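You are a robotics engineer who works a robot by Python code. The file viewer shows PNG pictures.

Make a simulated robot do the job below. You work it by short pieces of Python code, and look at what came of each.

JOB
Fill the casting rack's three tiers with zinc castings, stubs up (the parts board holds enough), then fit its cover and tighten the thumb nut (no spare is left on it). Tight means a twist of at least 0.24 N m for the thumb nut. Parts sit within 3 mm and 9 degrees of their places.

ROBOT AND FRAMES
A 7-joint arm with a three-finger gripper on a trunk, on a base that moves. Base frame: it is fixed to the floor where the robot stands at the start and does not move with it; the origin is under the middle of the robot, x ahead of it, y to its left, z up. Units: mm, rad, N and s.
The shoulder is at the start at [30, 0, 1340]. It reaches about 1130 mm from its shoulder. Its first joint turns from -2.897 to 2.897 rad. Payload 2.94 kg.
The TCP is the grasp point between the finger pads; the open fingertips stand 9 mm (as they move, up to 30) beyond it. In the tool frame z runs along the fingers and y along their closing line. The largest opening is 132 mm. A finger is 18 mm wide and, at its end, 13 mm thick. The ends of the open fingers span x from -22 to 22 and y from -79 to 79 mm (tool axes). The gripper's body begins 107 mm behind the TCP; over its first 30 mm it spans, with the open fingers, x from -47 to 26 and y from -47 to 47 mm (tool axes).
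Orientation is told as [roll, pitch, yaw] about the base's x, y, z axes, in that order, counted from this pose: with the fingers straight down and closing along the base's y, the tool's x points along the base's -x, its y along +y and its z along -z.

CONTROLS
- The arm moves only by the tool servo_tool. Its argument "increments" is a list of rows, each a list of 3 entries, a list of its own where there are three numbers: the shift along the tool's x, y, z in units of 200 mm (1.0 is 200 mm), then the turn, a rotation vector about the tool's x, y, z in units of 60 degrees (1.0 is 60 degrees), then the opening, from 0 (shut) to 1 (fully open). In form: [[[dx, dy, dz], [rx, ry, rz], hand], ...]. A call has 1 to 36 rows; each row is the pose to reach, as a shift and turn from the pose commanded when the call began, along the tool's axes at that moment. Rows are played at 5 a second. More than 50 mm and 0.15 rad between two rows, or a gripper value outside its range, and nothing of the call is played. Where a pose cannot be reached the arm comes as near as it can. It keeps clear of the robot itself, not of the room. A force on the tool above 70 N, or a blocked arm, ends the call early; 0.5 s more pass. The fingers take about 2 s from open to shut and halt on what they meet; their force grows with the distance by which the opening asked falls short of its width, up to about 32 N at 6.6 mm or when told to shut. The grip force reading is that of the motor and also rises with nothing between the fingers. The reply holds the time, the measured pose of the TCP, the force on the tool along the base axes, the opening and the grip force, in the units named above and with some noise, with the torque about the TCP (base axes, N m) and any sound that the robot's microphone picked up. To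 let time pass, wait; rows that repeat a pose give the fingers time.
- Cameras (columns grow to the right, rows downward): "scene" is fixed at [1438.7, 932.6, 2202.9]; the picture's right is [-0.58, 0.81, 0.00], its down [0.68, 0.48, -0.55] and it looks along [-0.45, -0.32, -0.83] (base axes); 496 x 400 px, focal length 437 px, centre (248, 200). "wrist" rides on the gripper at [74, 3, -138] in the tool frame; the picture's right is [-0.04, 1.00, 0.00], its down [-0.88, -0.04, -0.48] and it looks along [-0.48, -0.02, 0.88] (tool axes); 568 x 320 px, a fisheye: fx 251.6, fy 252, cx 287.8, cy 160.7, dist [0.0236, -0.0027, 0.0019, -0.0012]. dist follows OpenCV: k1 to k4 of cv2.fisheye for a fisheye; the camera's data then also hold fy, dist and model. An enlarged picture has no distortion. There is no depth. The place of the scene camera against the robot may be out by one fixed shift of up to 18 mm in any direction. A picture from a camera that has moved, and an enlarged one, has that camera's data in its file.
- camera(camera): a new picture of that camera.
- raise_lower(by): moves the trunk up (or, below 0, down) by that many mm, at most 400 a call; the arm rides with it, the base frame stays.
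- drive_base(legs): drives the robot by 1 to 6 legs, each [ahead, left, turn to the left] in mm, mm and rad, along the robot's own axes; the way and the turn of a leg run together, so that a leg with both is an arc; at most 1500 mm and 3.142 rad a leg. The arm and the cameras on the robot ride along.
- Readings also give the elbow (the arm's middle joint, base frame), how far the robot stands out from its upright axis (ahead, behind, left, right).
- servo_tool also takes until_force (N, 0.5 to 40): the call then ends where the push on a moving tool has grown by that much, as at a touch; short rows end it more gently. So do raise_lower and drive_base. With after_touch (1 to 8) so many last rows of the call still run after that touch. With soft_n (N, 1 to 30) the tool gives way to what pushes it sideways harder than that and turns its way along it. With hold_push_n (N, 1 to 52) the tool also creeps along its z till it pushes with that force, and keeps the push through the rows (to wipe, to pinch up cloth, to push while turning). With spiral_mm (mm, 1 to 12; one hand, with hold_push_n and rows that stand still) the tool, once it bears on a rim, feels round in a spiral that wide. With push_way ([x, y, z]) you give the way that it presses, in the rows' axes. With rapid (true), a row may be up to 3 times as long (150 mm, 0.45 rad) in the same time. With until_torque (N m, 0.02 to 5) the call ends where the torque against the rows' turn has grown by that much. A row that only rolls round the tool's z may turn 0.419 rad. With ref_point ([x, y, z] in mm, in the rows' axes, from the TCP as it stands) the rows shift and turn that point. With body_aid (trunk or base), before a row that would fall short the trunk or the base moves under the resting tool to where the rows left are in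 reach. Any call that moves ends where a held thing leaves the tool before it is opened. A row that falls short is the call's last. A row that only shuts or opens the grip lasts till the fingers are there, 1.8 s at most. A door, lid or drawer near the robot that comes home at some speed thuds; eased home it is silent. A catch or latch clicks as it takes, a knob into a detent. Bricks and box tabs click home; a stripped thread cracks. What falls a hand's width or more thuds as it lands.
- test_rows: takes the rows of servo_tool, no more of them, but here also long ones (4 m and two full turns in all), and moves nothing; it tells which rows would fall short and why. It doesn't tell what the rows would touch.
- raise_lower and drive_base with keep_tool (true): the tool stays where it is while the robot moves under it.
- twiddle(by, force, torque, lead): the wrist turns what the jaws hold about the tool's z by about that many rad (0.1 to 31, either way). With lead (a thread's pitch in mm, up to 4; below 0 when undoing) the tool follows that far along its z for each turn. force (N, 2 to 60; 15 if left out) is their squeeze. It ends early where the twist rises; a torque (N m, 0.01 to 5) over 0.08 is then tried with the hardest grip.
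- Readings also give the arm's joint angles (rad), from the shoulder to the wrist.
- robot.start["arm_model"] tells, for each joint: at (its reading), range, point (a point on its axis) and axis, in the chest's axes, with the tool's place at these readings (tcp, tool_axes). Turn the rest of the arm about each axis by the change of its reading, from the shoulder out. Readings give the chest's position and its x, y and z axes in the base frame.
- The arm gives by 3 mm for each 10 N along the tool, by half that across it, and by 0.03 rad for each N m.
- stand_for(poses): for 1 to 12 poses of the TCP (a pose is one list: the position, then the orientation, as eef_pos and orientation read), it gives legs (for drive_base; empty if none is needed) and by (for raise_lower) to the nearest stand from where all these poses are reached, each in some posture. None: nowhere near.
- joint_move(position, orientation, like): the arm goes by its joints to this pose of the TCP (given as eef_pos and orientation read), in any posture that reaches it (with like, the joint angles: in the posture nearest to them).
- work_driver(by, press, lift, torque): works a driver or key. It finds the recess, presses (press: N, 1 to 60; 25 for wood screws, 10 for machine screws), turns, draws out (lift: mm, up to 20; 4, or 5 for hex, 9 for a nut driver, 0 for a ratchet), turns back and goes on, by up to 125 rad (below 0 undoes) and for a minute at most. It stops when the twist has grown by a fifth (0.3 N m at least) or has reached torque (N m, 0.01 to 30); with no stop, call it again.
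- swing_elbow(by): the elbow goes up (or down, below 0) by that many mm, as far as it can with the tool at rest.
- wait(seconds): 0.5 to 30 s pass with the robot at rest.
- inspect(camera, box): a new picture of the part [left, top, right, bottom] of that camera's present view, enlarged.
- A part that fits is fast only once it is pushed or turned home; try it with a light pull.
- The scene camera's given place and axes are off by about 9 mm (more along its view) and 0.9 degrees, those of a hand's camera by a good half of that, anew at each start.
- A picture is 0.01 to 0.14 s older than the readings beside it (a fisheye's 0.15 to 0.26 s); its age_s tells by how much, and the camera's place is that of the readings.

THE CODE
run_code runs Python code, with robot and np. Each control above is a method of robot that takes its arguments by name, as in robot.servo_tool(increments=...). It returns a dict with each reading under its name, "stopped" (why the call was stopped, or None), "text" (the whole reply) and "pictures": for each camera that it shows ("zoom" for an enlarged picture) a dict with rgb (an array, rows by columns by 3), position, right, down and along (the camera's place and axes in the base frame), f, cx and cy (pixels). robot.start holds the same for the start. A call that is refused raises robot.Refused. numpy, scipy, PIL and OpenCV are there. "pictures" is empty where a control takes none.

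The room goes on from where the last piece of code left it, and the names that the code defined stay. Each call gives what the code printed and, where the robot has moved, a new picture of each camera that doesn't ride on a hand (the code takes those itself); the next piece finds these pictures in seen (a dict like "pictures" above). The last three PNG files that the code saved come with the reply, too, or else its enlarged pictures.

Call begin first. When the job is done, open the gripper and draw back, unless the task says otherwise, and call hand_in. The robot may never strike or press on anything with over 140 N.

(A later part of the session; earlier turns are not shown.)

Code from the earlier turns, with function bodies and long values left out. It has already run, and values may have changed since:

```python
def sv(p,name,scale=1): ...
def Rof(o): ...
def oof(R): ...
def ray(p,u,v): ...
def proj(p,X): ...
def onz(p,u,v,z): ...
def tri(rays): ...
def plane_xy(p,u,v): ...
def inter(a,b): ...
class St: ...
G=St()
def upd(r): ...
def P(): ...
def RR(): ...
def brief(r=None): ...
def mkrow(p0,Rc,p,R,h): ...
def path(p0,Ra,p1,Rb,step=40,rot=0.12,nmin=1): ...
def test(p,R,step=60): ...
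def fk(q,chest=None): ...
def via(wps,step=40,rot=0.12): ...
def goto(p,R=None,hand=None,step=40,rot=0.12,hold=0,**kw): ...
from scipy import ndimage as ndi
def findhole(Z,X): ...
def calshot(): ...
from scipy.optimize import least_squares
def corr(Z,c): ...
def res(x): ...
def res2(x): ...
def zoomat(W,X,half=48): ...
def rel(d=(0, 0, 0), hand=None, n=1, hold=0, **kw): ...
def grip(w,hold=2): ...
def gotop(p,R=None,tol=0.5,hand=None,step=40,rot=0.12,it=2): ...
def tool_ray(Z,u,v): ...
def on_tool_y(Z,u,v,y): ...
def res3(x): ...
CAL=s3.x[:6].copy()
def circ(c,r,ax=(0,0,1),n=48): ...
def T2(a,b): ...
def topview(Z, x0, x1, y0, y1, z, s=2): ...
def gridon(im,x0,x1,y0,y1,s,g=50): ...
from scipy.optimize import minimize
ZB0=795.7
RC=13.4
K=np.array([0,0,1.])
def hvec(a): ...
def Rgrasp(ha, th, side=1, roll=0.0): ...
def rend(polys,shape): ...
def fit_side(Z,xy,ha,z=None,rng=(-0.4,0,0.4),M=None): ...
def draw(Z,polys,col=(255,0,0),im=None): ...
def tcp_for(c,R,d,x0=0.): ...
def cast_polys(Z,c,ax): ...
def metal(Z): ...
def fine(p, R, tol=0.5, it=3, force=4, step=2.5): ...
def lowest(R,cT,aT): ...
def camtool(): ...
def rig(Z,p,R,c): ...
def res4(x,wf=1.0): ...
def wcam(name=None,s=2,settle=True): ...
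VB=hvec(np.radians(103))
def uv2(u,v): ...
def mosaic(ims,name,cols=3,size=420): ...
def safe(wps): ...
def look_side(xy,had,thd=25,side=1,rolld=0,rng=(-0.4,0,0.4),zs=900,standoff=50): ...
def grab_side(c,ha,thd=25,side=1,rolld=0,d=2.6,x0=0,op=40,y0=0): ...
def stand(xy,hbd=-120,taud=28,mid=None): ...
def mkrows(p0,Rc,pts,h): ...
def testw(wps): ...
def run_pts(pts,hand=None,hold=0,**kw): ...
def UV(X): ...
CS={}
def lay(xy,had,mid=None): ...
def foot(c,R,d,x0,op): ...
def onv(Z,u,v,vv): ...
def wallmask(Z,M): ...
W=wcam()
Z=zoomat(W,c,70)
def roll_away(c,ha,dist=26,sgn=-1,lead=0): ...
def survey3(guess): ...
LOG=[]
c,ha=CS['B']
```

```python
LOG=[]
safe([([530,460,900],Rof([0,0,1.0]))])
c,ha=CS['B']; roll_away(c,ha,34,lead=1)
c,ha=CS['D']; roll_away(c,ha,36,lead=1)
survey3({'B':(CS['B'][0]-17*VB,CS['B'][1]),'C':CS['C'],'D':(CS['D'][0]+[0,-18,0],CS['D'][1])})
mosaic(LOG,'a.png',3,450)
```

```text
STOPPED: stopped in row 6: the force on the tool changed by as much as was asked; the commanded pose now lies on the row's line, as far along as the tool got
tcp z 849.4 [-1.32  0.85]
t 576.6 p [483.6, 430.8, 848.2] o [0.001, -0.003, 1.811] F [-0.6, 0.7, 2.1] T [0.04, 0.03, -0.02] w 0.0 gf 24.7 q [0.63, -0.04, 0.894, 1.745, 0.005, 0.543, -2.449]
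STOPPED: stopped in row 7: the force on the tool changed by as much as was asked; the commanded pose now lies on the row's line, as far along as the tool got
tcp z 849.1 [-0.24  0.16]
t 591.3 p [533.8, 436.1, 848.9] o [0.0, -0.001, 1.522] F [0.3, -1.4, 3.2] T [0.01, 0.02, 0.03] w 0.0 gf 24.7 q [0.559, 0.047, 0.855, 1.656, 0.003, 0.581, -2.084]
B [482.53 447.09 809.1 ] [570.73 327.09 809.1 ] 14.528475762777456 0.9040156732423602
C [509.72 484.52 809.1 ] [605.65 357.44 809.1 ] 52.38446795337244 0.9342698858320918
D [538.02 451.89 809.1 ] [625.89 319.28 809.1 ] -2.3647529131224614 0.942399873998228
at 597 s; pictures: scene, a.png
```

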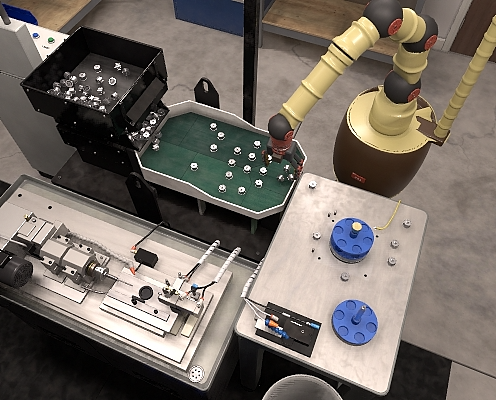

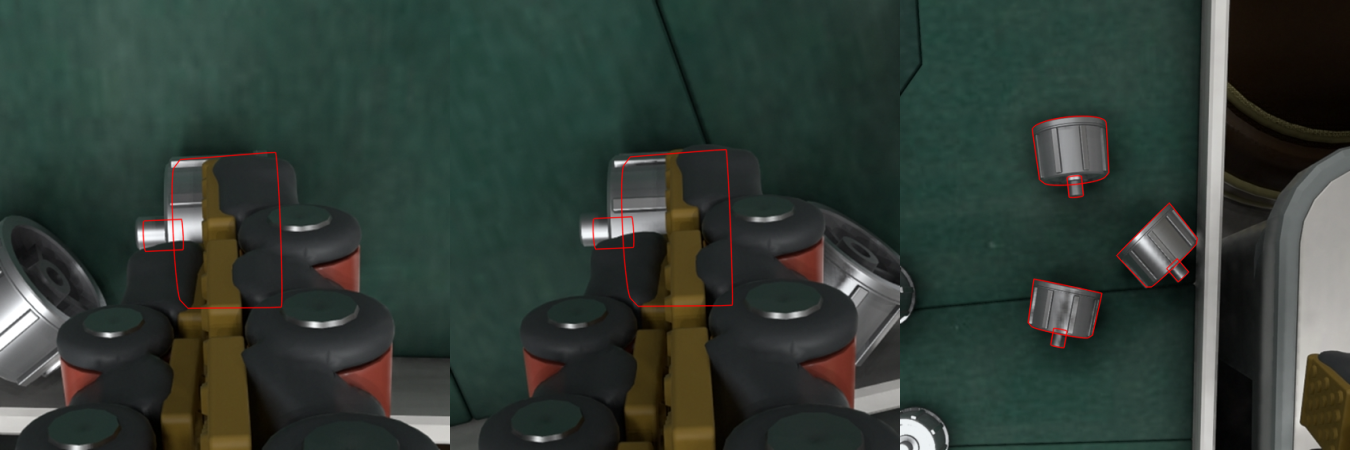

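```python
LOG=[]
safe([([560,440,910],Rof([0,0,-1.0])),([560,440,910],Rof([0,0,-2.6]))])
c,ha,sc=look_side(CS['D'][0],-2.4,thd=20,side=-1,rng=(0,)); brief()
print(c-CS['D'][0])
mosaic(LOG,'a.png',1,600)
```

```text
fit [538.44 453.   809.1 ] -1.0 0.38 off [-2.04 -1.14  0.66]
t 605.0 p [564.8, 451.1, 883.8] o [0.004, -0.35, 3.104] F [-0.7, 0.0, 0.8] T [0.01, 0.0, 0.04] w 54.3 gf 0.0 q [0.424, 0.265, 0.712, 1.428, -0.152, 1.063, 2.848]
[0.42 1.1  0.  ]
at 605 s; pictures: scene, a.png
```

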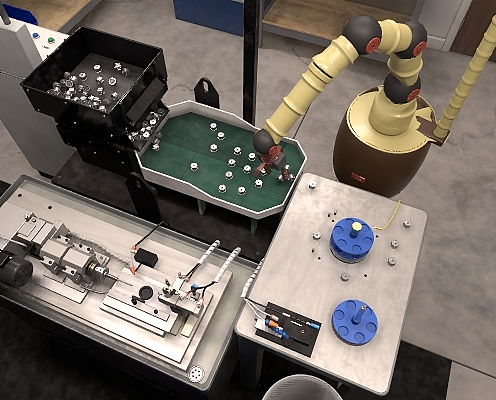

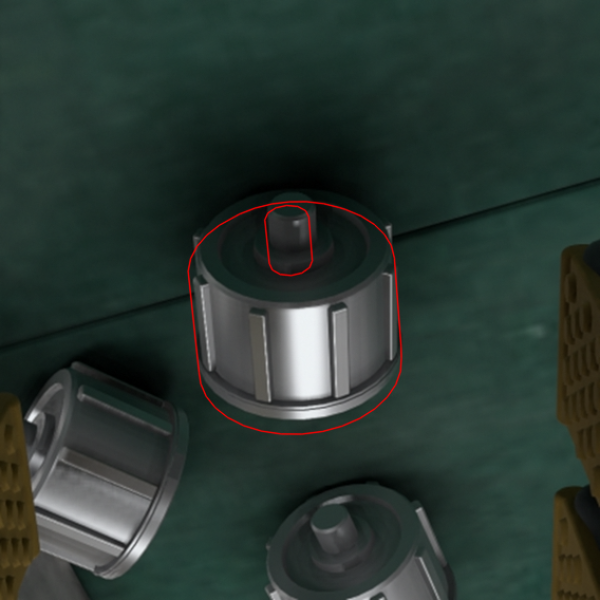

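```python
def grab_side(c,ha,thd=20,side=1,rolld=0,d=4.5,x0=0,op=40,y0=0,refit=True):
    R=Rgrasp(ha,np.radians(thd),side,np.radians(rolld))
    gotop(tcp_for(c,R,-20,x0)+G.off-R[:,1]*y0,R,hand=op/132,it=1)
    W=wcam()
    if refit:
        Z=zoomat(W,c,44); M=wallmask(Z,metal(Z))
        c1,ha1,sc=fit_side(Z,c,ha,rng=(0,),M=M)
        if np.linalg.norm(c1-c)<2.5 and abs(ha1-ha)<0.1: c,ha=c1,(ha+ha1)/2
        else: print('second fit differs',c1-c,ha1-ha)
    R=Rgrasp(ha,np.radians(thd),side,np.radians(rolld))
    p=tcp_for(c,R,d,x0)+G.off-R[:,1]*y0
    ok=fine(p,R,tol=0.7,it=2,force=3)
    if not ok:
        print('touched at',P()-p)
        if (P()-p)[2]>2: raise RuntimeError('blocked')
        rel([0,0,0.7])
    W=wcam(); cT=G.Rt.T@(c-G.Pt); aT=G.Rt.T@hvec(ha)
    grip(31,1); grip(22.5,3); w=G.r['grip_width']; cT[1]=0
    rel([0,0,10],n=3); W=wcam(); c2=G.Pt+G.Rt@cT; Z=zoomat(W,c2,50); LOG.append(draw(Z,cast_polys(Z,c2,G.Rt@aT)))
    rel([0,0,48],n=3)
    print('held',w,G.r['grip_width'],G.r['gripper_force'],cT,aT)
    if not 25.5<G.r['grip_width']<29: raise RuntimeError('grip')
    G.cT,G.aT,G.side=cT,aT,side
LOG=[]
grab_side(np.array([538.6,452.6,ZB0+RC]),np.radians(-2),side=-1,x0=-1.5,op=37,refit=False)
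mosaic(LOG,'a.png',1,600)
```

```text
held 27.8 20.7 0.0 [-0.52  0.   24.27] [ 0.94  0.01 -0.34]
Traceback (most recent call last):
  File "code56", line 26, in <module>
    grab_side(np.array([538.6,452.6,ZB0+RC]),np.radians(-2),side=-1,x0=-1.5,op=37,refit=False)
    ~~~~~~~~~^^^^^^^^^^^^^^^^^^^^^^^^^^^^^^^^^^^^^^^^^^^^^^^^^^^^^^^^^^^^^^^^^^^^^^^^^^^^^^^^^
  File "code56", line 23, in grab_side
    if not 25.5<G.r['grip_width']<29: raise RuntimeError('grip')
                                      ^^^^^^^^^^^^^^^^^^^^^^^^^^
RuntimeError: grip
at 616 s; pictures: scene, 788_zoom.png
```

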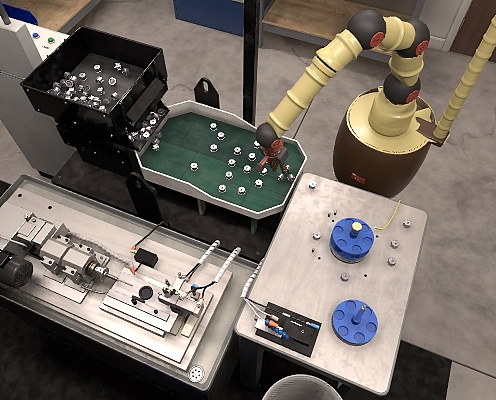

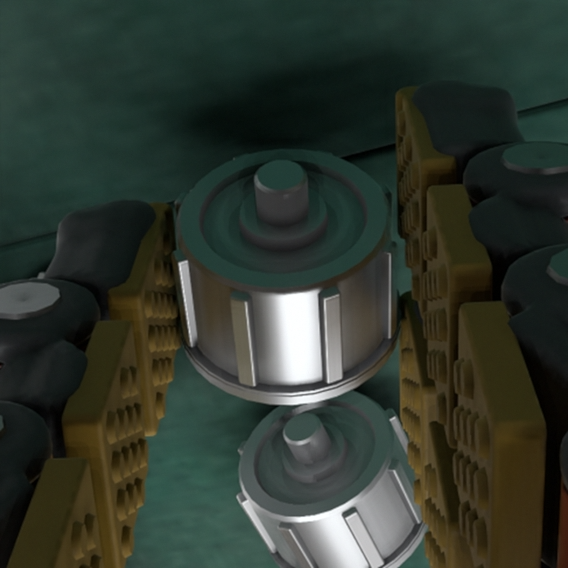

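```python
print(G.r['text'])
L0=LOG[-1]
LOG=[L0]
G.hand=0.8
safe([([560,440,915],Rof([0,0,-2.6])),([560,440,920],Rof([0,0,-1.0])),([570,450,925],Rof([0,0.2,0.2]))])
W=wcam(); Z=zoomat(W,[530,450,810],90); LOG.append(Z['rgb'])
mosaic(LOG,'a.png',2,700)
```

```text
clock: 616.1
eef_pos: [547.2, 448.0, 891.5]
orientation: [0.0, -0.344, 3.115]
force: [0.0, 0.3, 0.3]
wrist_torque: [0.02, -0.01, 0.0]
grip_width: 20.7
gripper_force: 0.0
joint angles: [0.447, 0.211, 0.717, 1.477, -0.157, 1.056, 2.819]
elbow: [357.5, 579.0, 1423.7]
joints allow a turn about the tool's z of: [0.175, -5.76]
trunk travel left (down, up): [-170.0, 370.0]
robot x, y, heading: [102.6, 688.3, -0.002]
stands out: [601.0, 300.0, 270.0, 298.0]
chest position: [105.0, 688.1, 1106.0]
chest axes: [[1.0, -0.0032, -0.004], [0.0032, 1.0, 0.0008], [0.004, -0.0008, 1.0]]
at 623 s; pictures: scene, a.png
```

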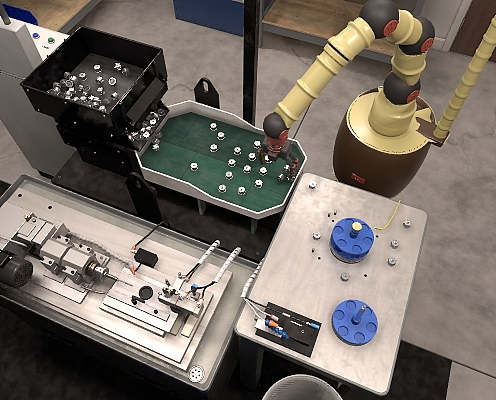

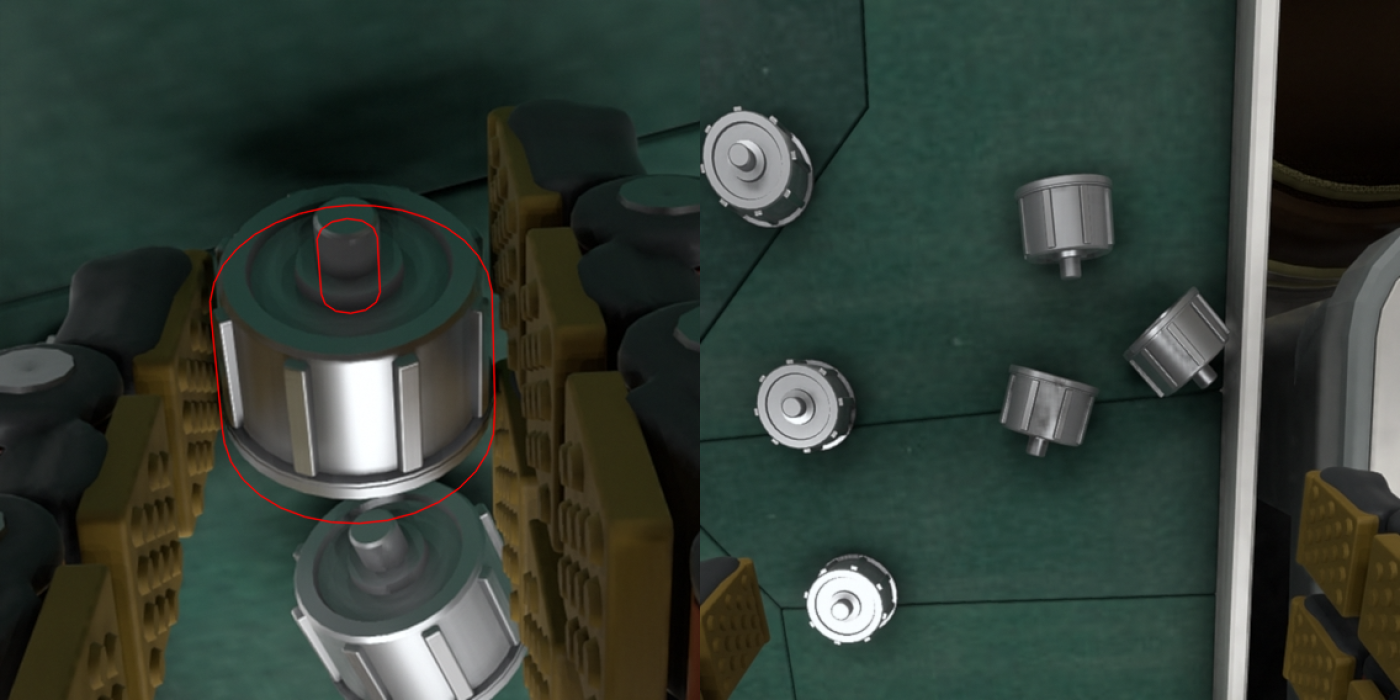

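```python
M=wallmask(Z,metal(Z))
for n in 'BCD':
    c,ha,sc=fit_side(Z,*CS[n],M=M,rng=(0,)); CS[n]=(c,ha); print(n,c,np.degrees(ha),sc)
def grab_side(c,ha,thd=20,side=1,x0=0,op=40,refit=True):
    R=Rgrasp(ha,np.radians(thd),side); t=np.radians(abs(thd))
    d=(RC-22*np.sin(t)+0.3*t*4)/np.cos(t)
    gotop(tcp_for(c,R,-20,x0)+G.off,R,hand=op/132,it=1)
    W=wcam()
    if refit:
        Z=zoomat(W,c,44); M=wallmask(Z,metal(Z))
        c1,ha1,sc=fit_side(Z,c,ha,rng=(0,),M=M)
        if np.linalg.norm(c1-c)<2.5 and abs(ha1-ha)<0.1: c,ha=c1,(ha+ha1)/2
        else: print('second fit differs',c1-c,ha1-ha)
    R=Rgrasp(ha,np.radians(thd),side)
    p=tcp_for(c,R,d,x0)+G.off
    ok=fine(p+[0,0,4],R,tol=0.7,it=2,force=3)
    if not ok and (P()-p)[2]>3.5: raise RuntimeError('blocked')
    if ok: rel([0,0,-9],n=9,until_force=2)
    print('floor at',P()-p,G.r['force']); pf=P()
    rel([0,0,0.8])
    cT=R.T@(c+G.off+[0,0,(pf-p)[2]]-P()); aT=R.T@hvec(ha)
    grip(31,1); grip(22.5,3); w=G.r['grip_width']; cT[1]=0; brief()
    rel([0,0,6],n=3); upd(robot.wait(seconds=3)); W=wcam(); c2=G.Pt+G.Rt@cT; Z=zoomat(W,c2,50); LOG.append(draw(Z,cast_polys(Z,c2,G.Rt@aT)))
    print('held',w,G.r['grip_width'],G.r['gripper_force'],cT,aT)
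    if not 25.5<G.r['grip_width']<29: raise RuntimeError('grip')
    G.cT,G.aT,G.side=cT,aT,side
LOG=[]
c,ha=CS['D']; R=Rgrasp(ha,np.radians(20),-1)
G.hand=50/132
safe([([560,440,910],Rof([0,0,-1.0])),([560,440,910],Rof([0,0,-2.6])),(tcp_for(c,R,-50),R)]); wcam()
grab_side(c,ha,side=-1,x0=-1,op=37,refit=False)
upd(robot.wait(seconds=5)); W=wcam(); c2=G.Pt+G.Rt@G.cT; Z=zoomat(W,c2,50); LOG.append(draw(Z,cast_polys(Z,c2,G.Rt@G.aT))); brief()
mosaic(LOG,'a.png',2,700)
```

```text
B [483.82 448.   809.1 ] 15.21109630270244 0.8982896953470983
C [511.11 485.32 809.1 ] 51.8893153864583 0.8952199134786577
D [533.87 450.41 809.1 ] -6.387326399542227 0.9198790155684095
STOPPED: stopped in row 7: the force on the tool changed by as much as was asked; the commanded pose now lies on the row's line, as far along as the tool got
floor at [ 0.71 -1.13 -1.81] [0.1, 0.6, 2.0]
t 642.4 p [543.4, 446.5, 832.2] o [0.003, -0.345, 3.028] F [-0.3, 0.2, -0.1] T [0.02, 0.0, 0.0] w 27.7 gf 18.3 q [0.463, 0.314, 0.721, 1.48, -0.143, 0.951, 2.892]
held 27.7 27.7 18.2 [-1.31  0.   26.59] [ 0.94 -0.   -0.34]
t 652.3 p [544.2, 447.0, 837.5] o [0.003, -0.345, 3.028] F [-0.8, 0.2, 0.2] T [0.0, -0.04, -0.01] w 27.7 gf 18.2 q [0.461, 0.307, 0.716, 1.484, -0.143, 0.96, 2.892]
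at 652 s; pictures: scene, a.png
```

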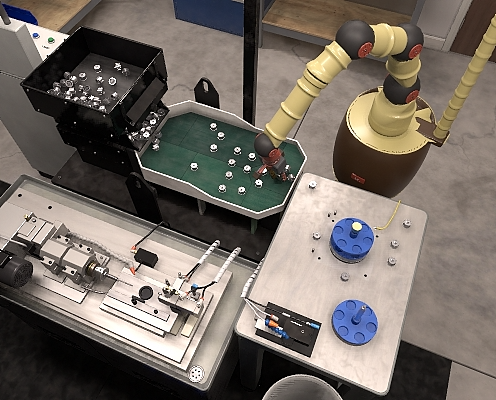

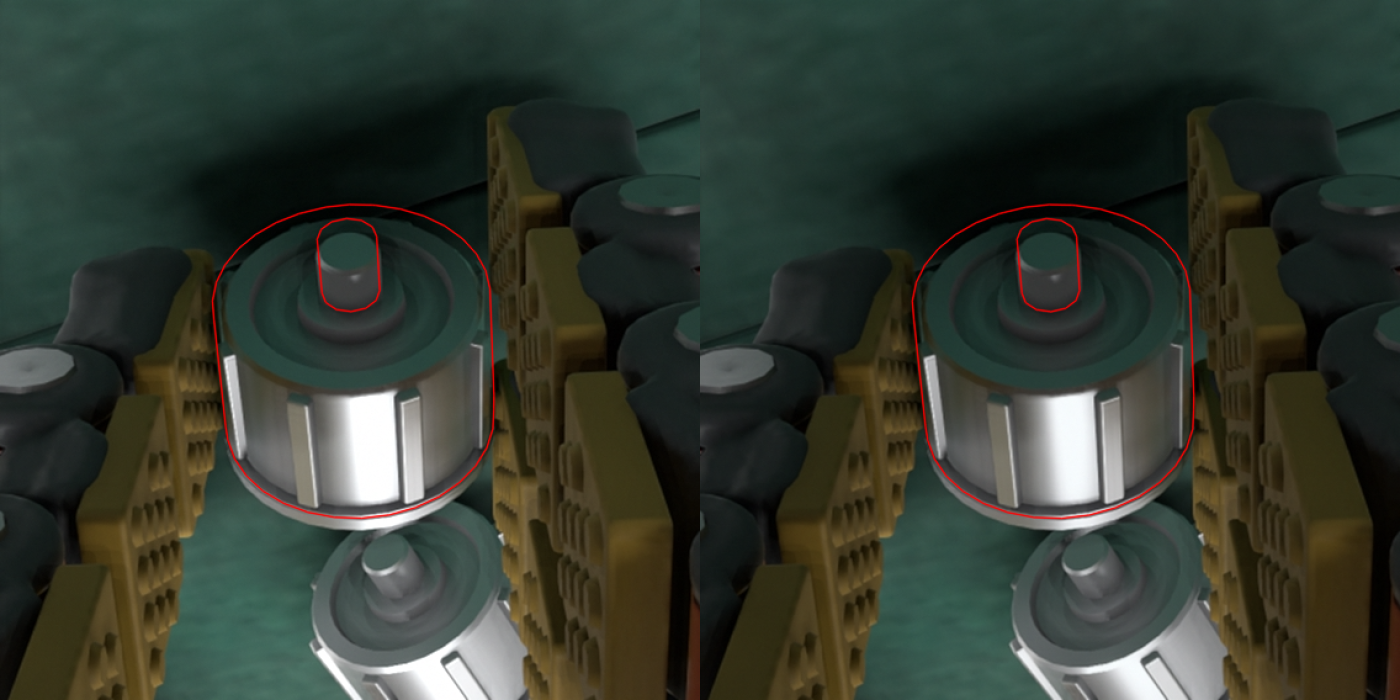

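```python
def slow(wps,step=15,rot=0.07):
    t=testw(wps)
    if not t.startswith('every'): raise RuntimeError(t)
    r=run_pts(via(wps,step,rot),hold=1)
    if r.get('stopped'): raise RuntimeError('stopped')
def stand(xy,hbd=-120,taud=28,mid=None,lift=32):
    cT,aT=G.cT,G.aT; hb=np.radians(hbd)
    a=hvec(hb)*np.sin(np.radians(taud))+K*np.cos(np.radians(taud)); y=G.side*np.cross(K,hvec(hb))
    yT=np.array([0,1.,0]); yT-=aT*(aT@yT); yT/=np.linalg.norm(yT)
    Rr=np.stack([a,y,np.cross(a,y)],1)@np.stack([aT,yT,np.cross(aT,yT)],1).T
    lc,lf,tau=lowest(Rr,cT,aT); print('gap',round(lc-lf,1),'lean',np.degrees(np.arccos(-Rr[2,2])).round(1))
    tgt=np.array([xy[0],xy[1],0.])+6.6*hvec(hb); pr=tgt-Rr@cT; pr[2]=ZB0-min(lc,lf)
    wps=[(P()+[0,0,lift],RR())]+(mid or [])+[(pr+[0,0,lift+4],Rr),(pr+[0,0,10],Rr)]
    slow(wps); gotop(pr+[0,0,6],Rr,tol=1,it=1)
    ok=fine(pr+[0,0,-4],Rr,it=1,force=2,step=1.0); print('down',P()-pr)
    grip(38,3); rel([0,0,20],n=3); rel([0,0,45],n=2)
    W=wcam(); Z=zoomat(W,[xy[0],xy[1],ZB0+9],50); LOG.append(Z['rgb'])
LOG=[]
stand(uv2(700,312),hbd=20,taud=30); brief()
mosaic(LOG,'a.png',1,500)
```

```text
gap 1.6 lean 40.0
STOPPED: stopped in row 11: the force on the tool changed by as much as was asked; the commanded pose now lies on the row's line, as far along as the tool got
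down [ 0.54 -0.92 -0.55]
t 664.8 p [602.8, 455.4, 896.7] o [0.003, 0.696, -2.787] F [0.2, -0.3, 0.0] T [0.0, -0.05, 0.0] w 37.8 gf 0.0 q [0.75, -0.293, 1.274, 1.518, 1.196, 0.665, 1.04]
at 665 s; pictures: scene, a.png
```

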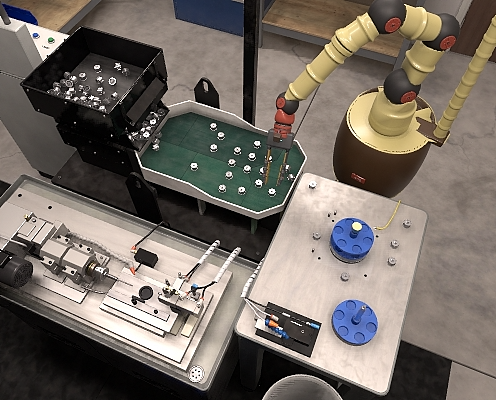

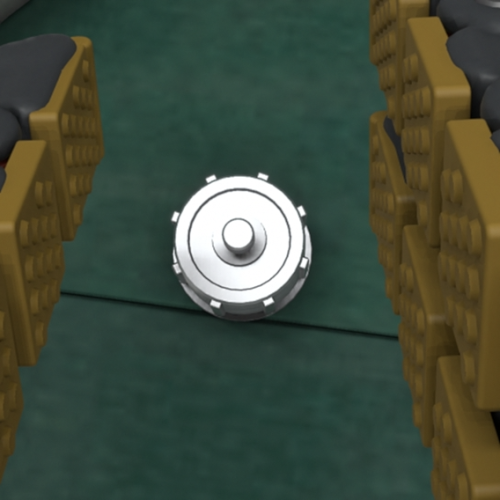

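```python
def roll2(c,ha,dist,yawd,lead=1):
    d=hvec(ha-np.pi/2); R=Rof([0,0,np.radians(yawd)])
    top=c+K*13.5+d*lead
    G.hand=0.0
    safe([([top[0],top[1],890],R)]); rel(hold=4); W=wcam()
    if not fine(top+K*(25.5+4)+G.off,R,it=3,tol=0.8,force=3,step=3): rel([0,0,40],n=2); raise RuntimeError('touch')
    r=rel([0,0,-9],n=9,until_force=2); print('tcp z',P()[2],P()[:2]-top[:2]-G.off[:2])
    if not r.get('stopped'): print('no touch'); rel([0,0,40],n=2); return
    r=rel(d*dist,n=int(dist/2),hold=2,hold_push_n=2.5); brief()
    rel([0,0,6],n=3); rel([0,0,30],n=2)
LOG=[]
safe([([580,440,920],Rof([0,0,-2.4])),([560,440,920],Rof([0,0,-0.5])),([540,450,920],Rof([0,0,1.5]))])
c,ha=CS['C']
roll2(c,ha,32,135,lead=2)
c=c+16.3*hvec(ha-np.pi/2)
roll2(c,ha,32,135)
c=c+16.3*hvec(ha-np.pi/2)
safe([([540,450,920],Rof([0,0,1.0]))])
survey3({'B':CS['B'],'C':(c,ha)})
mosaic(LOG,'a.png',1,700)
```

```text
STOPPED: stopped in row 7: the force on the tool changed by as much as was asked; the commanded pose now lies on the row's line, as far along as the tool got
tcp z 848.1 [ 0.53 -0.35]
t 686.8 p [534.6, 462.9, 848.2] o [0.005, -0.004, 2.352] F [-0.1, -0.1, 1.3] T [0.0, 0.03, -0.03] w 0.0 gf 27.1 q [0.506, 0.003, 0.88, 1.674, -0.003, 0.586, -2.857]
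STOPPED: stopped in row 6: the force on the tool changed by as much as was asked; the commanded pose now lies on the row's line, as far along as the tool got
tcp z 847.2 [ 0.81 -0.35]
t 701.1 p [551.2, 453.9, 847.7] o [0.0, 0.001, 2.354] F [0.5, 0.4, 2.2] T [0.04, 0.04, -0.01] w 0.0 gf 26.3 q [0.508, 0.038, 0.862, 1.641, 0.003, 0.597, -2.868]
B [482.93 446.47 809.1 ] [570.99 326.39 809.1 ] 14.963655617511009 0.8963057664758849
C [535.37 464.1  809.1 ] [626.05 331.77 809.1 ] 52.03663025670265 0.9361437167749163
at 708 s; pictures: scene, a.png
```

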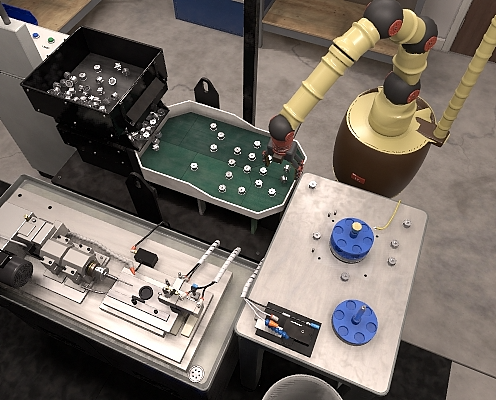

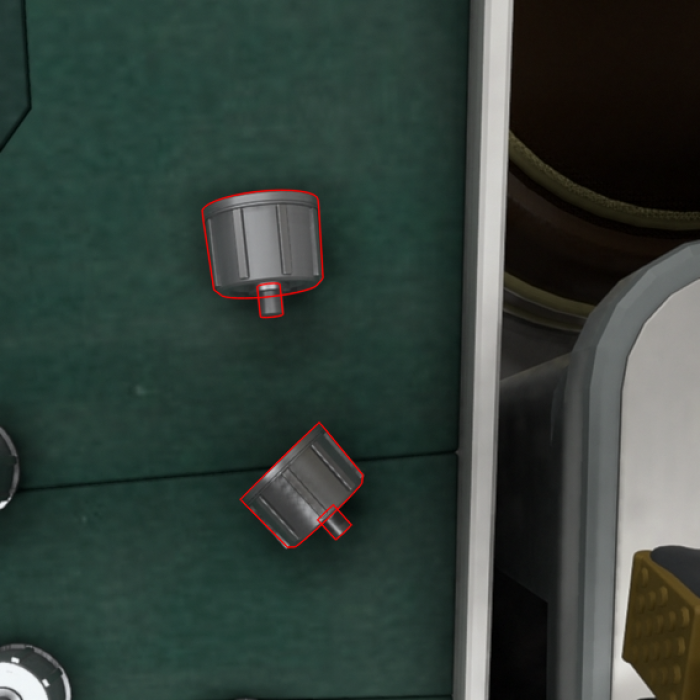

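```python
LOG=[]
c,ha,sc=look_side(CS['B'][0],15,thd=20,rng=(0,))
assert sc>0.75
grab_side(c,ha,op=38)
stand(uv2(487,245),hbd=-110,taud=30,mid=[([470,400,875],Rof([0,0,-0.8]))])
safe([([520,420,920],Rof([0,0,-0.5])),([540,450,920],Rof([0,0,1.5]))])
c,ha=CS['C']
roll2(c,ha,36,135)
c=c+18*hvec(ha-np.pi/2)
safe([([540,450,920],Rof([0,0,1.0]))])
survey3({'C':(c,ha)})
mosaic(LOG,'a.png',2,500)
```

```text
fit [481.08 447.38 809.1 ] 14.4 0.91 off [ 0.98 -0.02  0.81]
STOPPED: stopped in row 8: the force on the tool changed by as much as was asked; the commanded pose now lies on the row's line, as far along as the tool got
floor at [-0.04  0.01 -0.5 ] [-0.1, 0.2, -0.6]
t 720.1 p [489.7, 447.5, 830.3] o [0.008, 0.358, 0.252] F [-0.5, -0.2, 0.3] T [0.01, 0.02, 0.02] w 27.8 gf 18.7 q [0.449, 0.162, 0.827, 1.6, -0.298, 0.852, -0.471]
held 27.8 27.8 18.3 [-0.19  0.   23.75] [-0.94  0.   -0.34]
gap 4.8 lean 40.0
STOPPED: stopped in row 11: the force on the tool changed by as much as was asked; the commanded pose now lies on the row's line, as far along as the tool got
down [ 0.18  1.45 -1.75]
STOPPED: stopped in row 9: the force on the tool changed by as much as was asked; the commanded pose now lies on the row's line, as far along as the tool got
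tcp z 848.4 [-1.06 -0.45]
t 763.3 p [563.0, 441.1, 848.1] o [0.002, -0.006, 2.356] F [0.0, -0.2, 2.2] T [0.05, 0.0, -0.01] w 0.0 gf 26.7 q [0.518, 0.274, 0.667, 1.712, 0.003, 0.494, -2.882]
C [548.32 454.97 809.1 ] [636.62 319.96 809.1 ] 51.8589289428928 0.9333562507150822
at 770 s; pictures: scene, a.png
```

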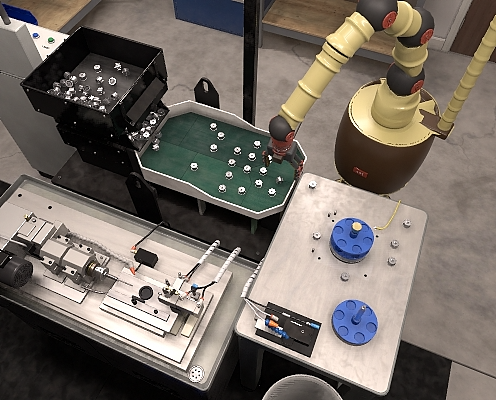

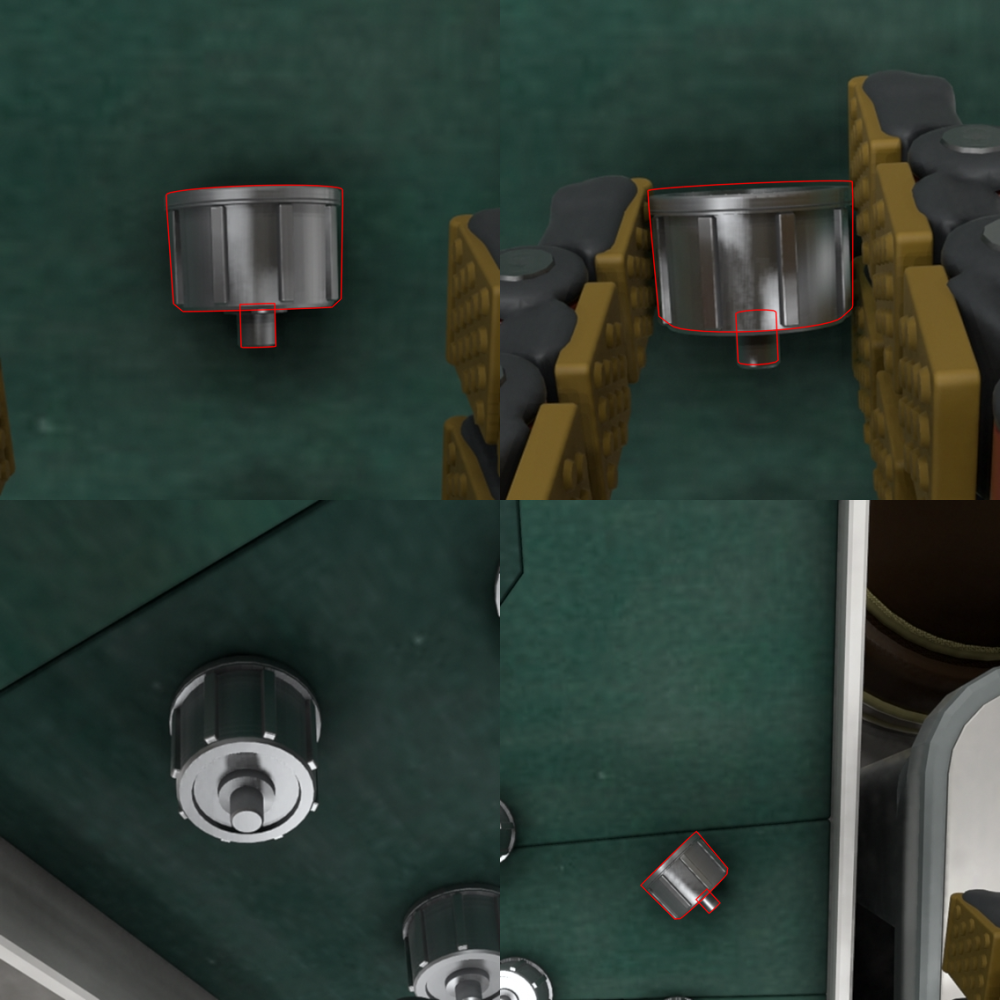

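```python
LOG=[]
c,ha,sc=look_side(CS['C'][0],52,thd=20,rng=(0,))
assert sc>0.75
grab_side(c,ha,op=38)
stand(uv2(585,310),hbd=35,taud=30)
G.hand=1.0
safe([([560,400,960],Rof([0,0,0])),([540,400,1000],Rof([0,0,-1.35]))]); brief()
WA=wcam(); ZA=corr(robot.inspect(camera='wrist',box=[130,0,450,320])['pictures']['zoom'],CAL); sv(ZA,'b.png',2)
mosaic(LOG,'a.png',3,400)
```

```text
fit [547.82 454.31 809.1 ] 51.8 0.92 off [ 1.11  1.09 -0.71]
STOPPED: stopped in row 7: the force on the tool changed by as much as was asked; the commanded pose now lies on the row's line, as far along as the tool got
floor at [-1.22 -0.35 -0.18] [-1.4, -0.4, 0.4]
t 783.1 p [550.8, 461.1, 831.3] o [0.004, 0.348, 0.902] F [-0.6, -1.1, 1.7] T [-0.01, 0.07, 0.02] w 27.6 gf 20.7 q [0.311, 0.33, 0.696, 1.674, -0.562, 0.644, -0.726]
held 27.6 27.6 21.4 [-1.45  0.   23.61] [-0.94 -0.   -0.34]
gap 5.7 lean 40.0
STOPPED: stopped in row 10: the force on the tool changed by as much as was asked; the commanded pose now lies on the row's line, as far along as the tool got
down [ 0.56  0.7  -1.25]
t 804.4 p [537.8, 397.0, 1000.9] o [0.003, -0.005, -1.356] F [-0.7, -0.9, 1.0] T [0.01, 0.0, -0.01] w 131.8 gf 0.1 q [0.618, 0.119, 0.442, 1.815, -0.002, 0.757, 0.733]
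at 805 s; pictures: scene, b.png, a.png
```

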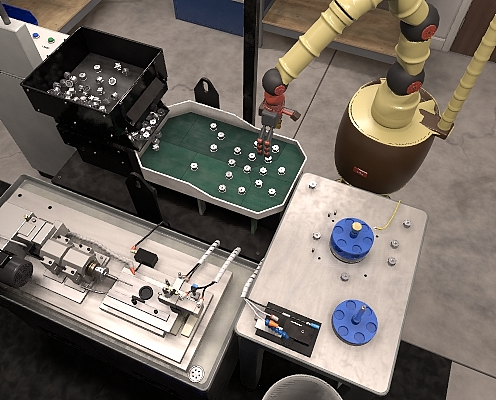

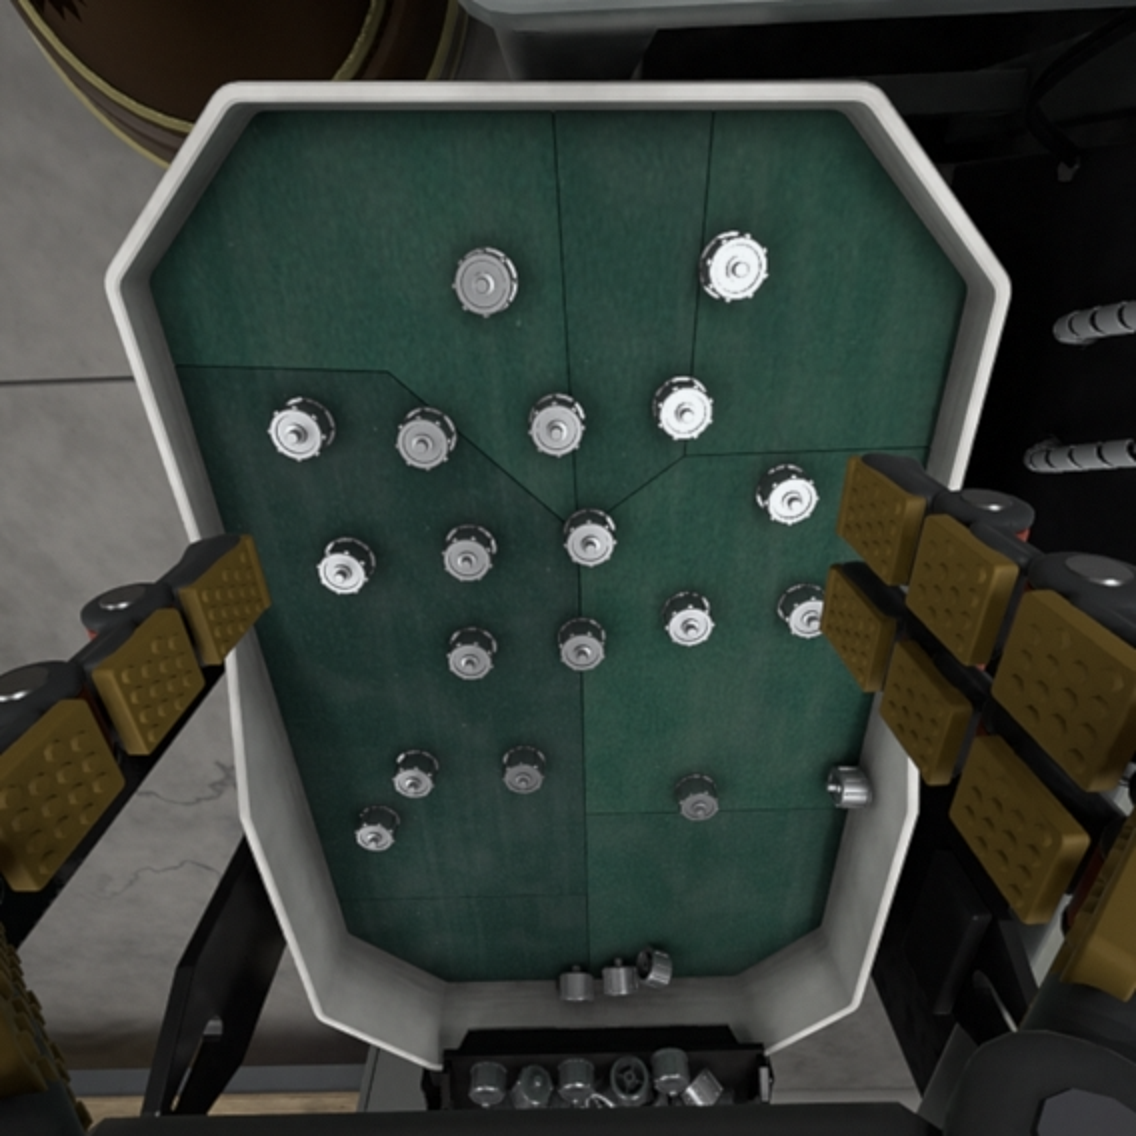

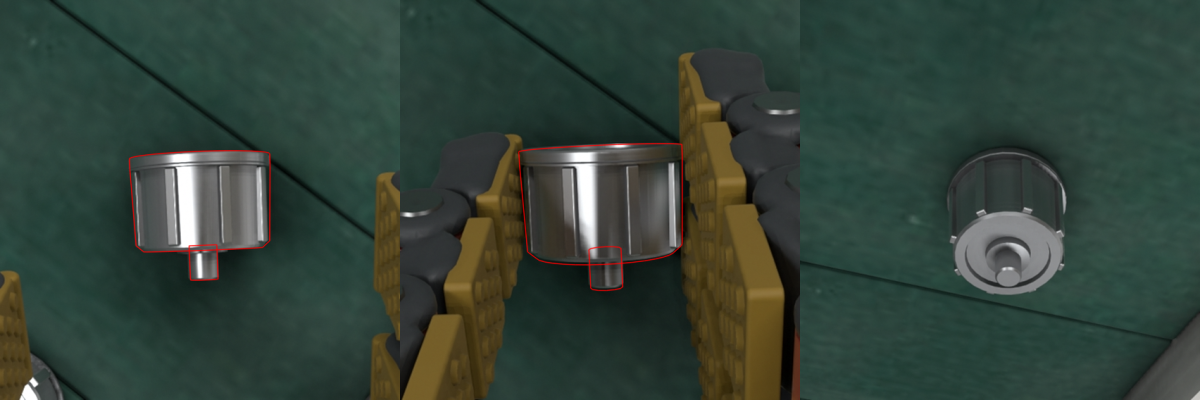

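```python
HT=17.8; RT=11.75
def samp(g,uv): return ndi.map_coordinates(g,[uv[:,1],uv[:,0]],order=1,mode='nearest')
def gray(Z,s=0.6): return ndi.gaussian_filter(np.log(Z['rgb'].astype(np.float32).min(2)+8),s)
def fit_top(Z,xy,zb,search=6,g=None,r=RT):
    if g is None: g=gray(Z)
    c0=np.array([xy[0],xy[1],zb+HT]); px=np.linalg.norm(c0-Z['position'])/Z['f']; w=max(0.45,1.0*px)
    ci,co=circ([0,0,0],r-w,n=64),circ([0,0,0],r+w,n=64)
    def f(x):
        c=c0+[x[0],x[1],0]; return -np.tanh((samp(g,proj(Z,ci+c))-samp(g,proj(Z,co+c)))/0.8).mean()
    st=w; gr=[(f((a,b)),a,b) for a in np.arange(-search,search+.1,st) for b in np.arange(-search,search+.1,st)]
    x0=np.array(min(gr)[1:]); s=minimize(f,x0,method='Nelder-Mead',options=dict(initial_simplex=np.vstack([x0,x0+0.4*np.eye(2)]),xatol=0.01,fatol=1e-4))
    return c0+[s.x[0],s.x[1],0],-s.fun
stubs=[(482,284),(740,269),(295,436),(422,445),(556,432),(687,413),(793,503),(342,575),(466,561),(590,545),(470,664),(582,652),(691,628),(811,619),(412,784),(523,776),(373,839),(700,805)]
UP=[onz(ZA,u/2,v/2,ZB0+23.5) for u,v in stubs]
im=None; g=gray(ZA)
for i,c in enumerate(UP):
    c,sc=fit_top(ZA,c,ZB0,3,g); UP[i]=c; print(i,c,UV(c)[:2],round(sc,2)); im=draw(ZA,[proj(ZA,circ(c,RT))],im=im)
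sv(im,'a.png',2)
```

```text
0 [501.44 433.97 813.5 ] [586.21 310.04] 0.59
1 [608.56 459.46 813.5 ] [696.32 310.79] 0.72
2 [421.8 352.9 813.5] [490.38 248.97] 0.78
3 [481.75 358.6  813.5 ] [550.07 241.04] 0.71
4 [544.34 376.35 813.5 ] [615.05 244.25] 0.71
5 [603.04 394.98 813.5 ] [676.43 249.2 ] 0.72
6 [668.19 361.32 813.5 ] [732.34 201.75] 0.74
7 [445.02 279.89 813.5 ] [496.58 172.61] 0.78
8 [509.86 299.23 813.5 ] [564.11 176.87] 0.69
9 [572.3  319.63 813.5 ] [629.53 182.7 ] 0.73
10 [518.81 233.66 813.5 ] [558.07 110.97] 0.67
11 [581.57 251.23 813.5 ] [623.18 113.96] 0.64
12 [637.89 278.84 813.5 ] [684.27 128.19] 0.71
13 [701.34 295.17 813.5 ] [749.77 129.84] 0.61
14 [493.6  131.17 813.5 ] [510.45  16.77] 0.67
15 [563.12 147.16 813.5 ] [581.8   16.72] 0.49
16 [471.38  75.17 813.5 ] [476.21 -32.8 ] 0.69
17 [682.51 141.51 813.5 ] [696.85 -15.64] 0.46
at 805 s; pictures: a.png
```

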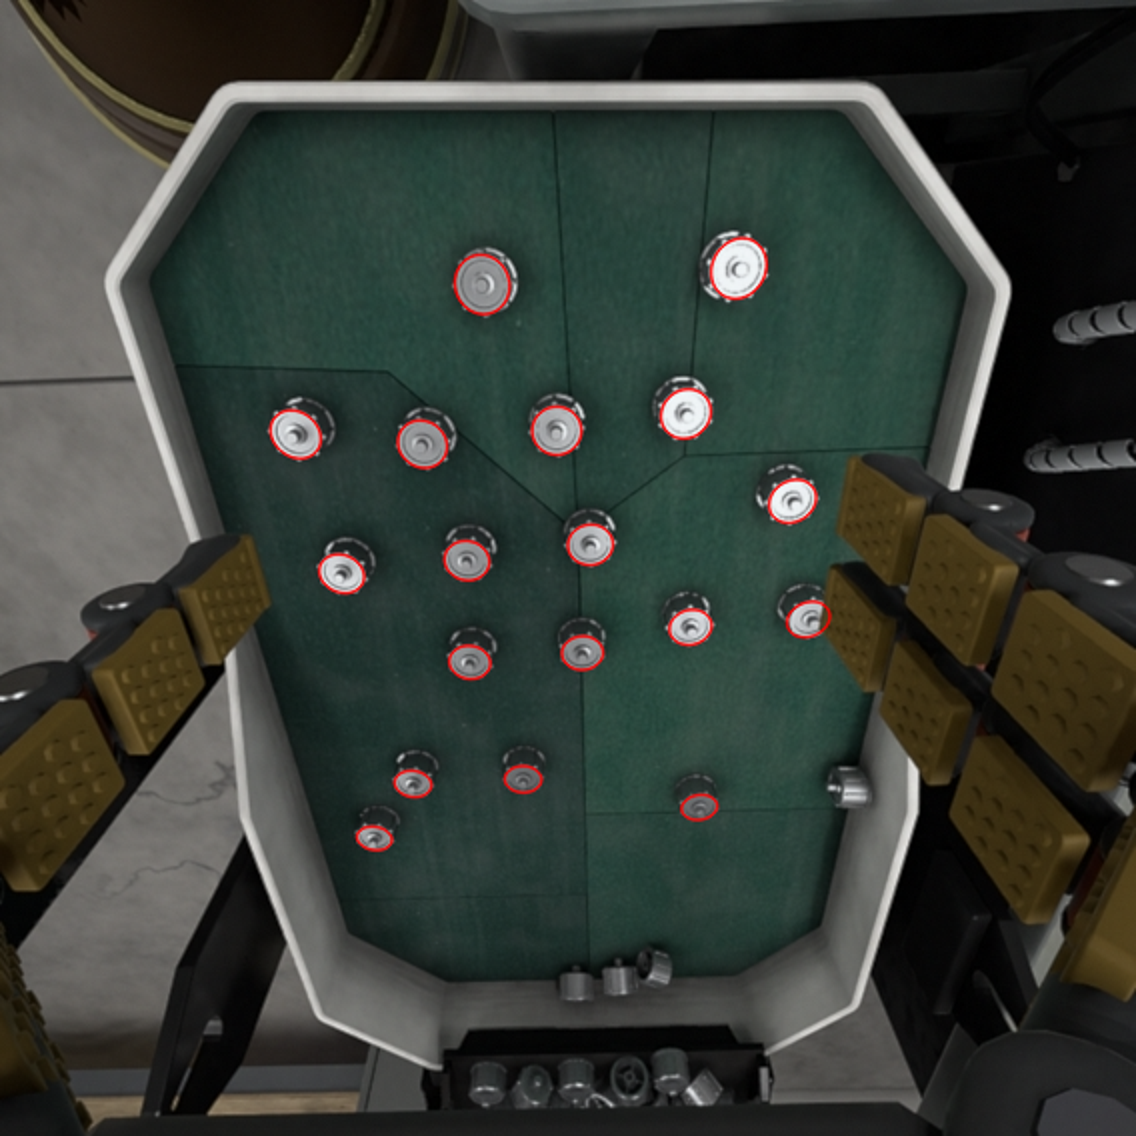

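```python
VIEWS=[]
def view():
    upd(robot.wait(seconds=0.6))
    Zr=robot.inspect(camera='wrist',box=[178,20,398,240])['pictures']['zoom']
    VIEWS.append((Zr,P(),RR()))
for p,o in [([560,370,920],[0,0,-1.35]),([580,330,900],[0,0,-2.9]),([560,330,960],[0,0,-0.2]),([560,330,900],[0,0,0.3]),([570,320,930],[0,0,1.7]),([600,330,900],[0,0.5,0.0]),([560,360,900],[0,-0.45,-1.9]),([560,300,1020],[0,0.3,-1.35]),([560,300,890],[0,0,-1.35])]:
    R=Rof(o)
    if abs(o[2]-G.r['orientation'][2])>2: safe([(P()+[0,0,10],Rof([0,0,(o[2]+G.r['orientation'][2])/2]))])
    safe([(p,R)]); view()
print(len(VIEWS))
```

```text
9
at 836 s; pictures: scene, 993_zoom.png, 997_zoom.png, 1001_zoom.png
```

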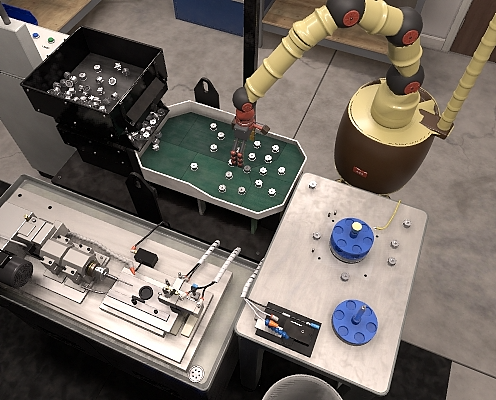

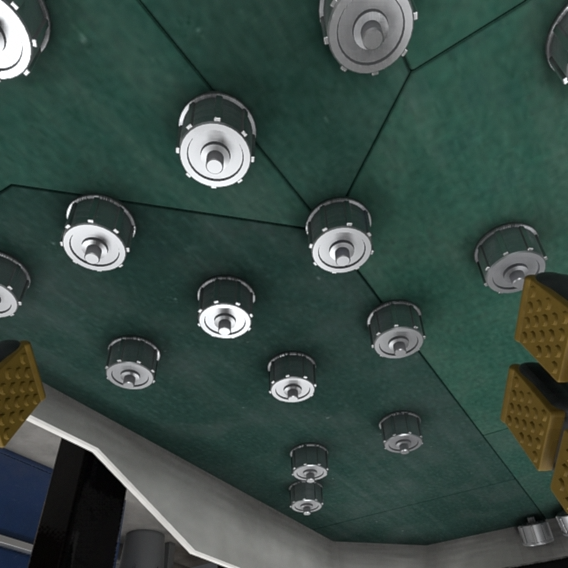

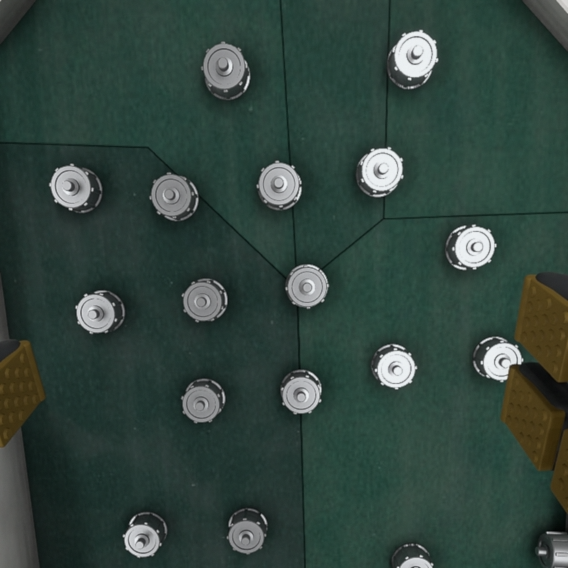

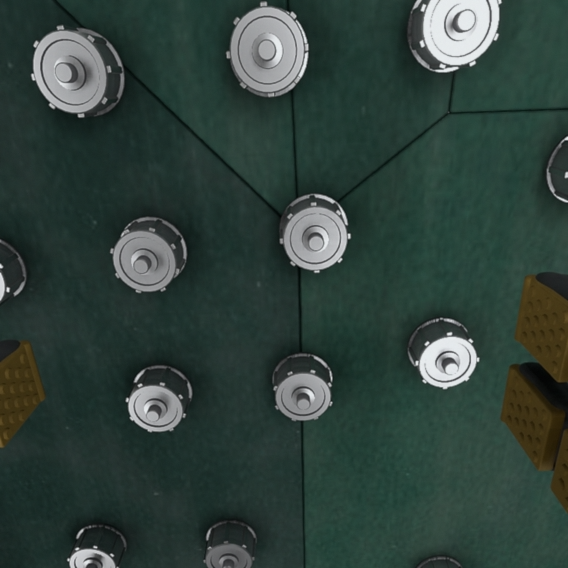

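```python
OB2=[]
for vi,(Zr,p_,R_) in enumerate(VIEWS):
    Zc=corr(Zr,CAL); g=gray(Zc)
    for i,c in enumerate(UP):
        u,v=proj(Zc,c)[0]
        if not(45<u<490 and 40<v<530) or (u<75 and v>300): continue
        d=c-Zc['position']
        if -d[2]/np.linalg.norm(d)<0.6: continue
        c1,sc=fit_top(Zc,c,ZB0,5,g)
        if sc>0.55: OB2.append((vi,i,*proj(Zc,c1)[0]))
print(len(OB2))
def resA(x,mode):
    out=[]
    pts=np.c_[x[7:].reshape(-1,2),np.full(18,x[6])]
    Zs=[corr(Zr,x[:6]) if mode==0 else rig(Zr,p_,R_,x[:6]) for Zr,p_,R_ in VIEWS]
    for vi,i,u,v in OB2:
        o,d=ray(Zs[vi],u,v); X=pts[i]; out+=list((X-o)-d*((X-o)@d))
    out+=list(1e-3*(pts[:,:2]-np.array(UP)[:,:2]).ravel())
    return np.array(out)
for mode in (0,1):
    x0=np.r_[CAL,813.5,np.array(UP)[:,:2].ravel()]
    s5=least_squares(resA,x0,args=(mode,),x_scale=[1,1,1,.003,.003,.003]+[1]*37)
    e=resA(s5.x,mode)[:3*len(OB2)].reshape(-1,3); vi=np.array([o[0] for o in OB2])
    print(mode,s5.x[:3],np.degrees(s5.x[3:6]),s5.x[6],'rms',np.sqrt((e**2).sum(1).mean()))
    for k in range(len(VIEWS)): print(k,(vi==k).sum(),e[vi==k].mean(0),e[vi==k].std(0))
    if mode==0: sA=s5
    else: sB=s5
```

```text
72
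0 [ 2.88 -1.53  8.9 ] [-0.15  0.13 -0.36] 813.5167347227432 rms 0.7139847456399114
0 10 [ 0.54  0.2  -0.05] [0.16 0.15 0.13]
1 8 [-0.1  -0.06  0.15] [0.12 0.3  0.08]
2 10 [ 0.15  0.52 -0.02] [0.11 0.25 0.12]
3 7 [ 0.52 -0.11 -0.03] [0.47 0.39 0.12]
4 7 [-0.6  -0.06 -0.05] [0.12 0.13 0.16]
5 7 [ 0.04 -1.27  0.08] [0.1  0.1  0.28]
6 4 [-0.36  0.04  0.11] [0.05 0.13 0.07]
7 12 [-0.35 -0.13  0.05] [0.28 0.23 0.08]
8 7 [-0.01  0.69 -0.22] [0.14 0.07 0.16]
1 [ 2.53 -0.6   1.63] [ 0.1   0.   -0.22] 812.8416817930745 rms 0.9274554362207681
0 10 [ 0.31  0.08 -0.09] [0.33 0.18 0.12]
1 8 [-0.79  0.12  0.28] [0.13 0.14 0.16]
2 10 [-1.17 -0.36 -0.22] [0.46 0.29 0.21]
3 7 [-0.05  0.74 -0.04] [0.1  0.18 0.17]
4 7 [1.16 0.26 0.11] [0.36 0.13 0.19]
5 7 [-0.41 -0.11 -0.02] [0.22 0.24 0.08]
6 4 [ 0.17 -0.18  0.05] [0.07 0.03 0.07]
7 12 [ 0.42 -0.38  0.15] [0.48 0.56 0.16]
8 7 [ 0.6   0.13 -0.21] [0.33 0.36 0.2 ]
at 836 s; pictures: none, as the robot has not moved
```

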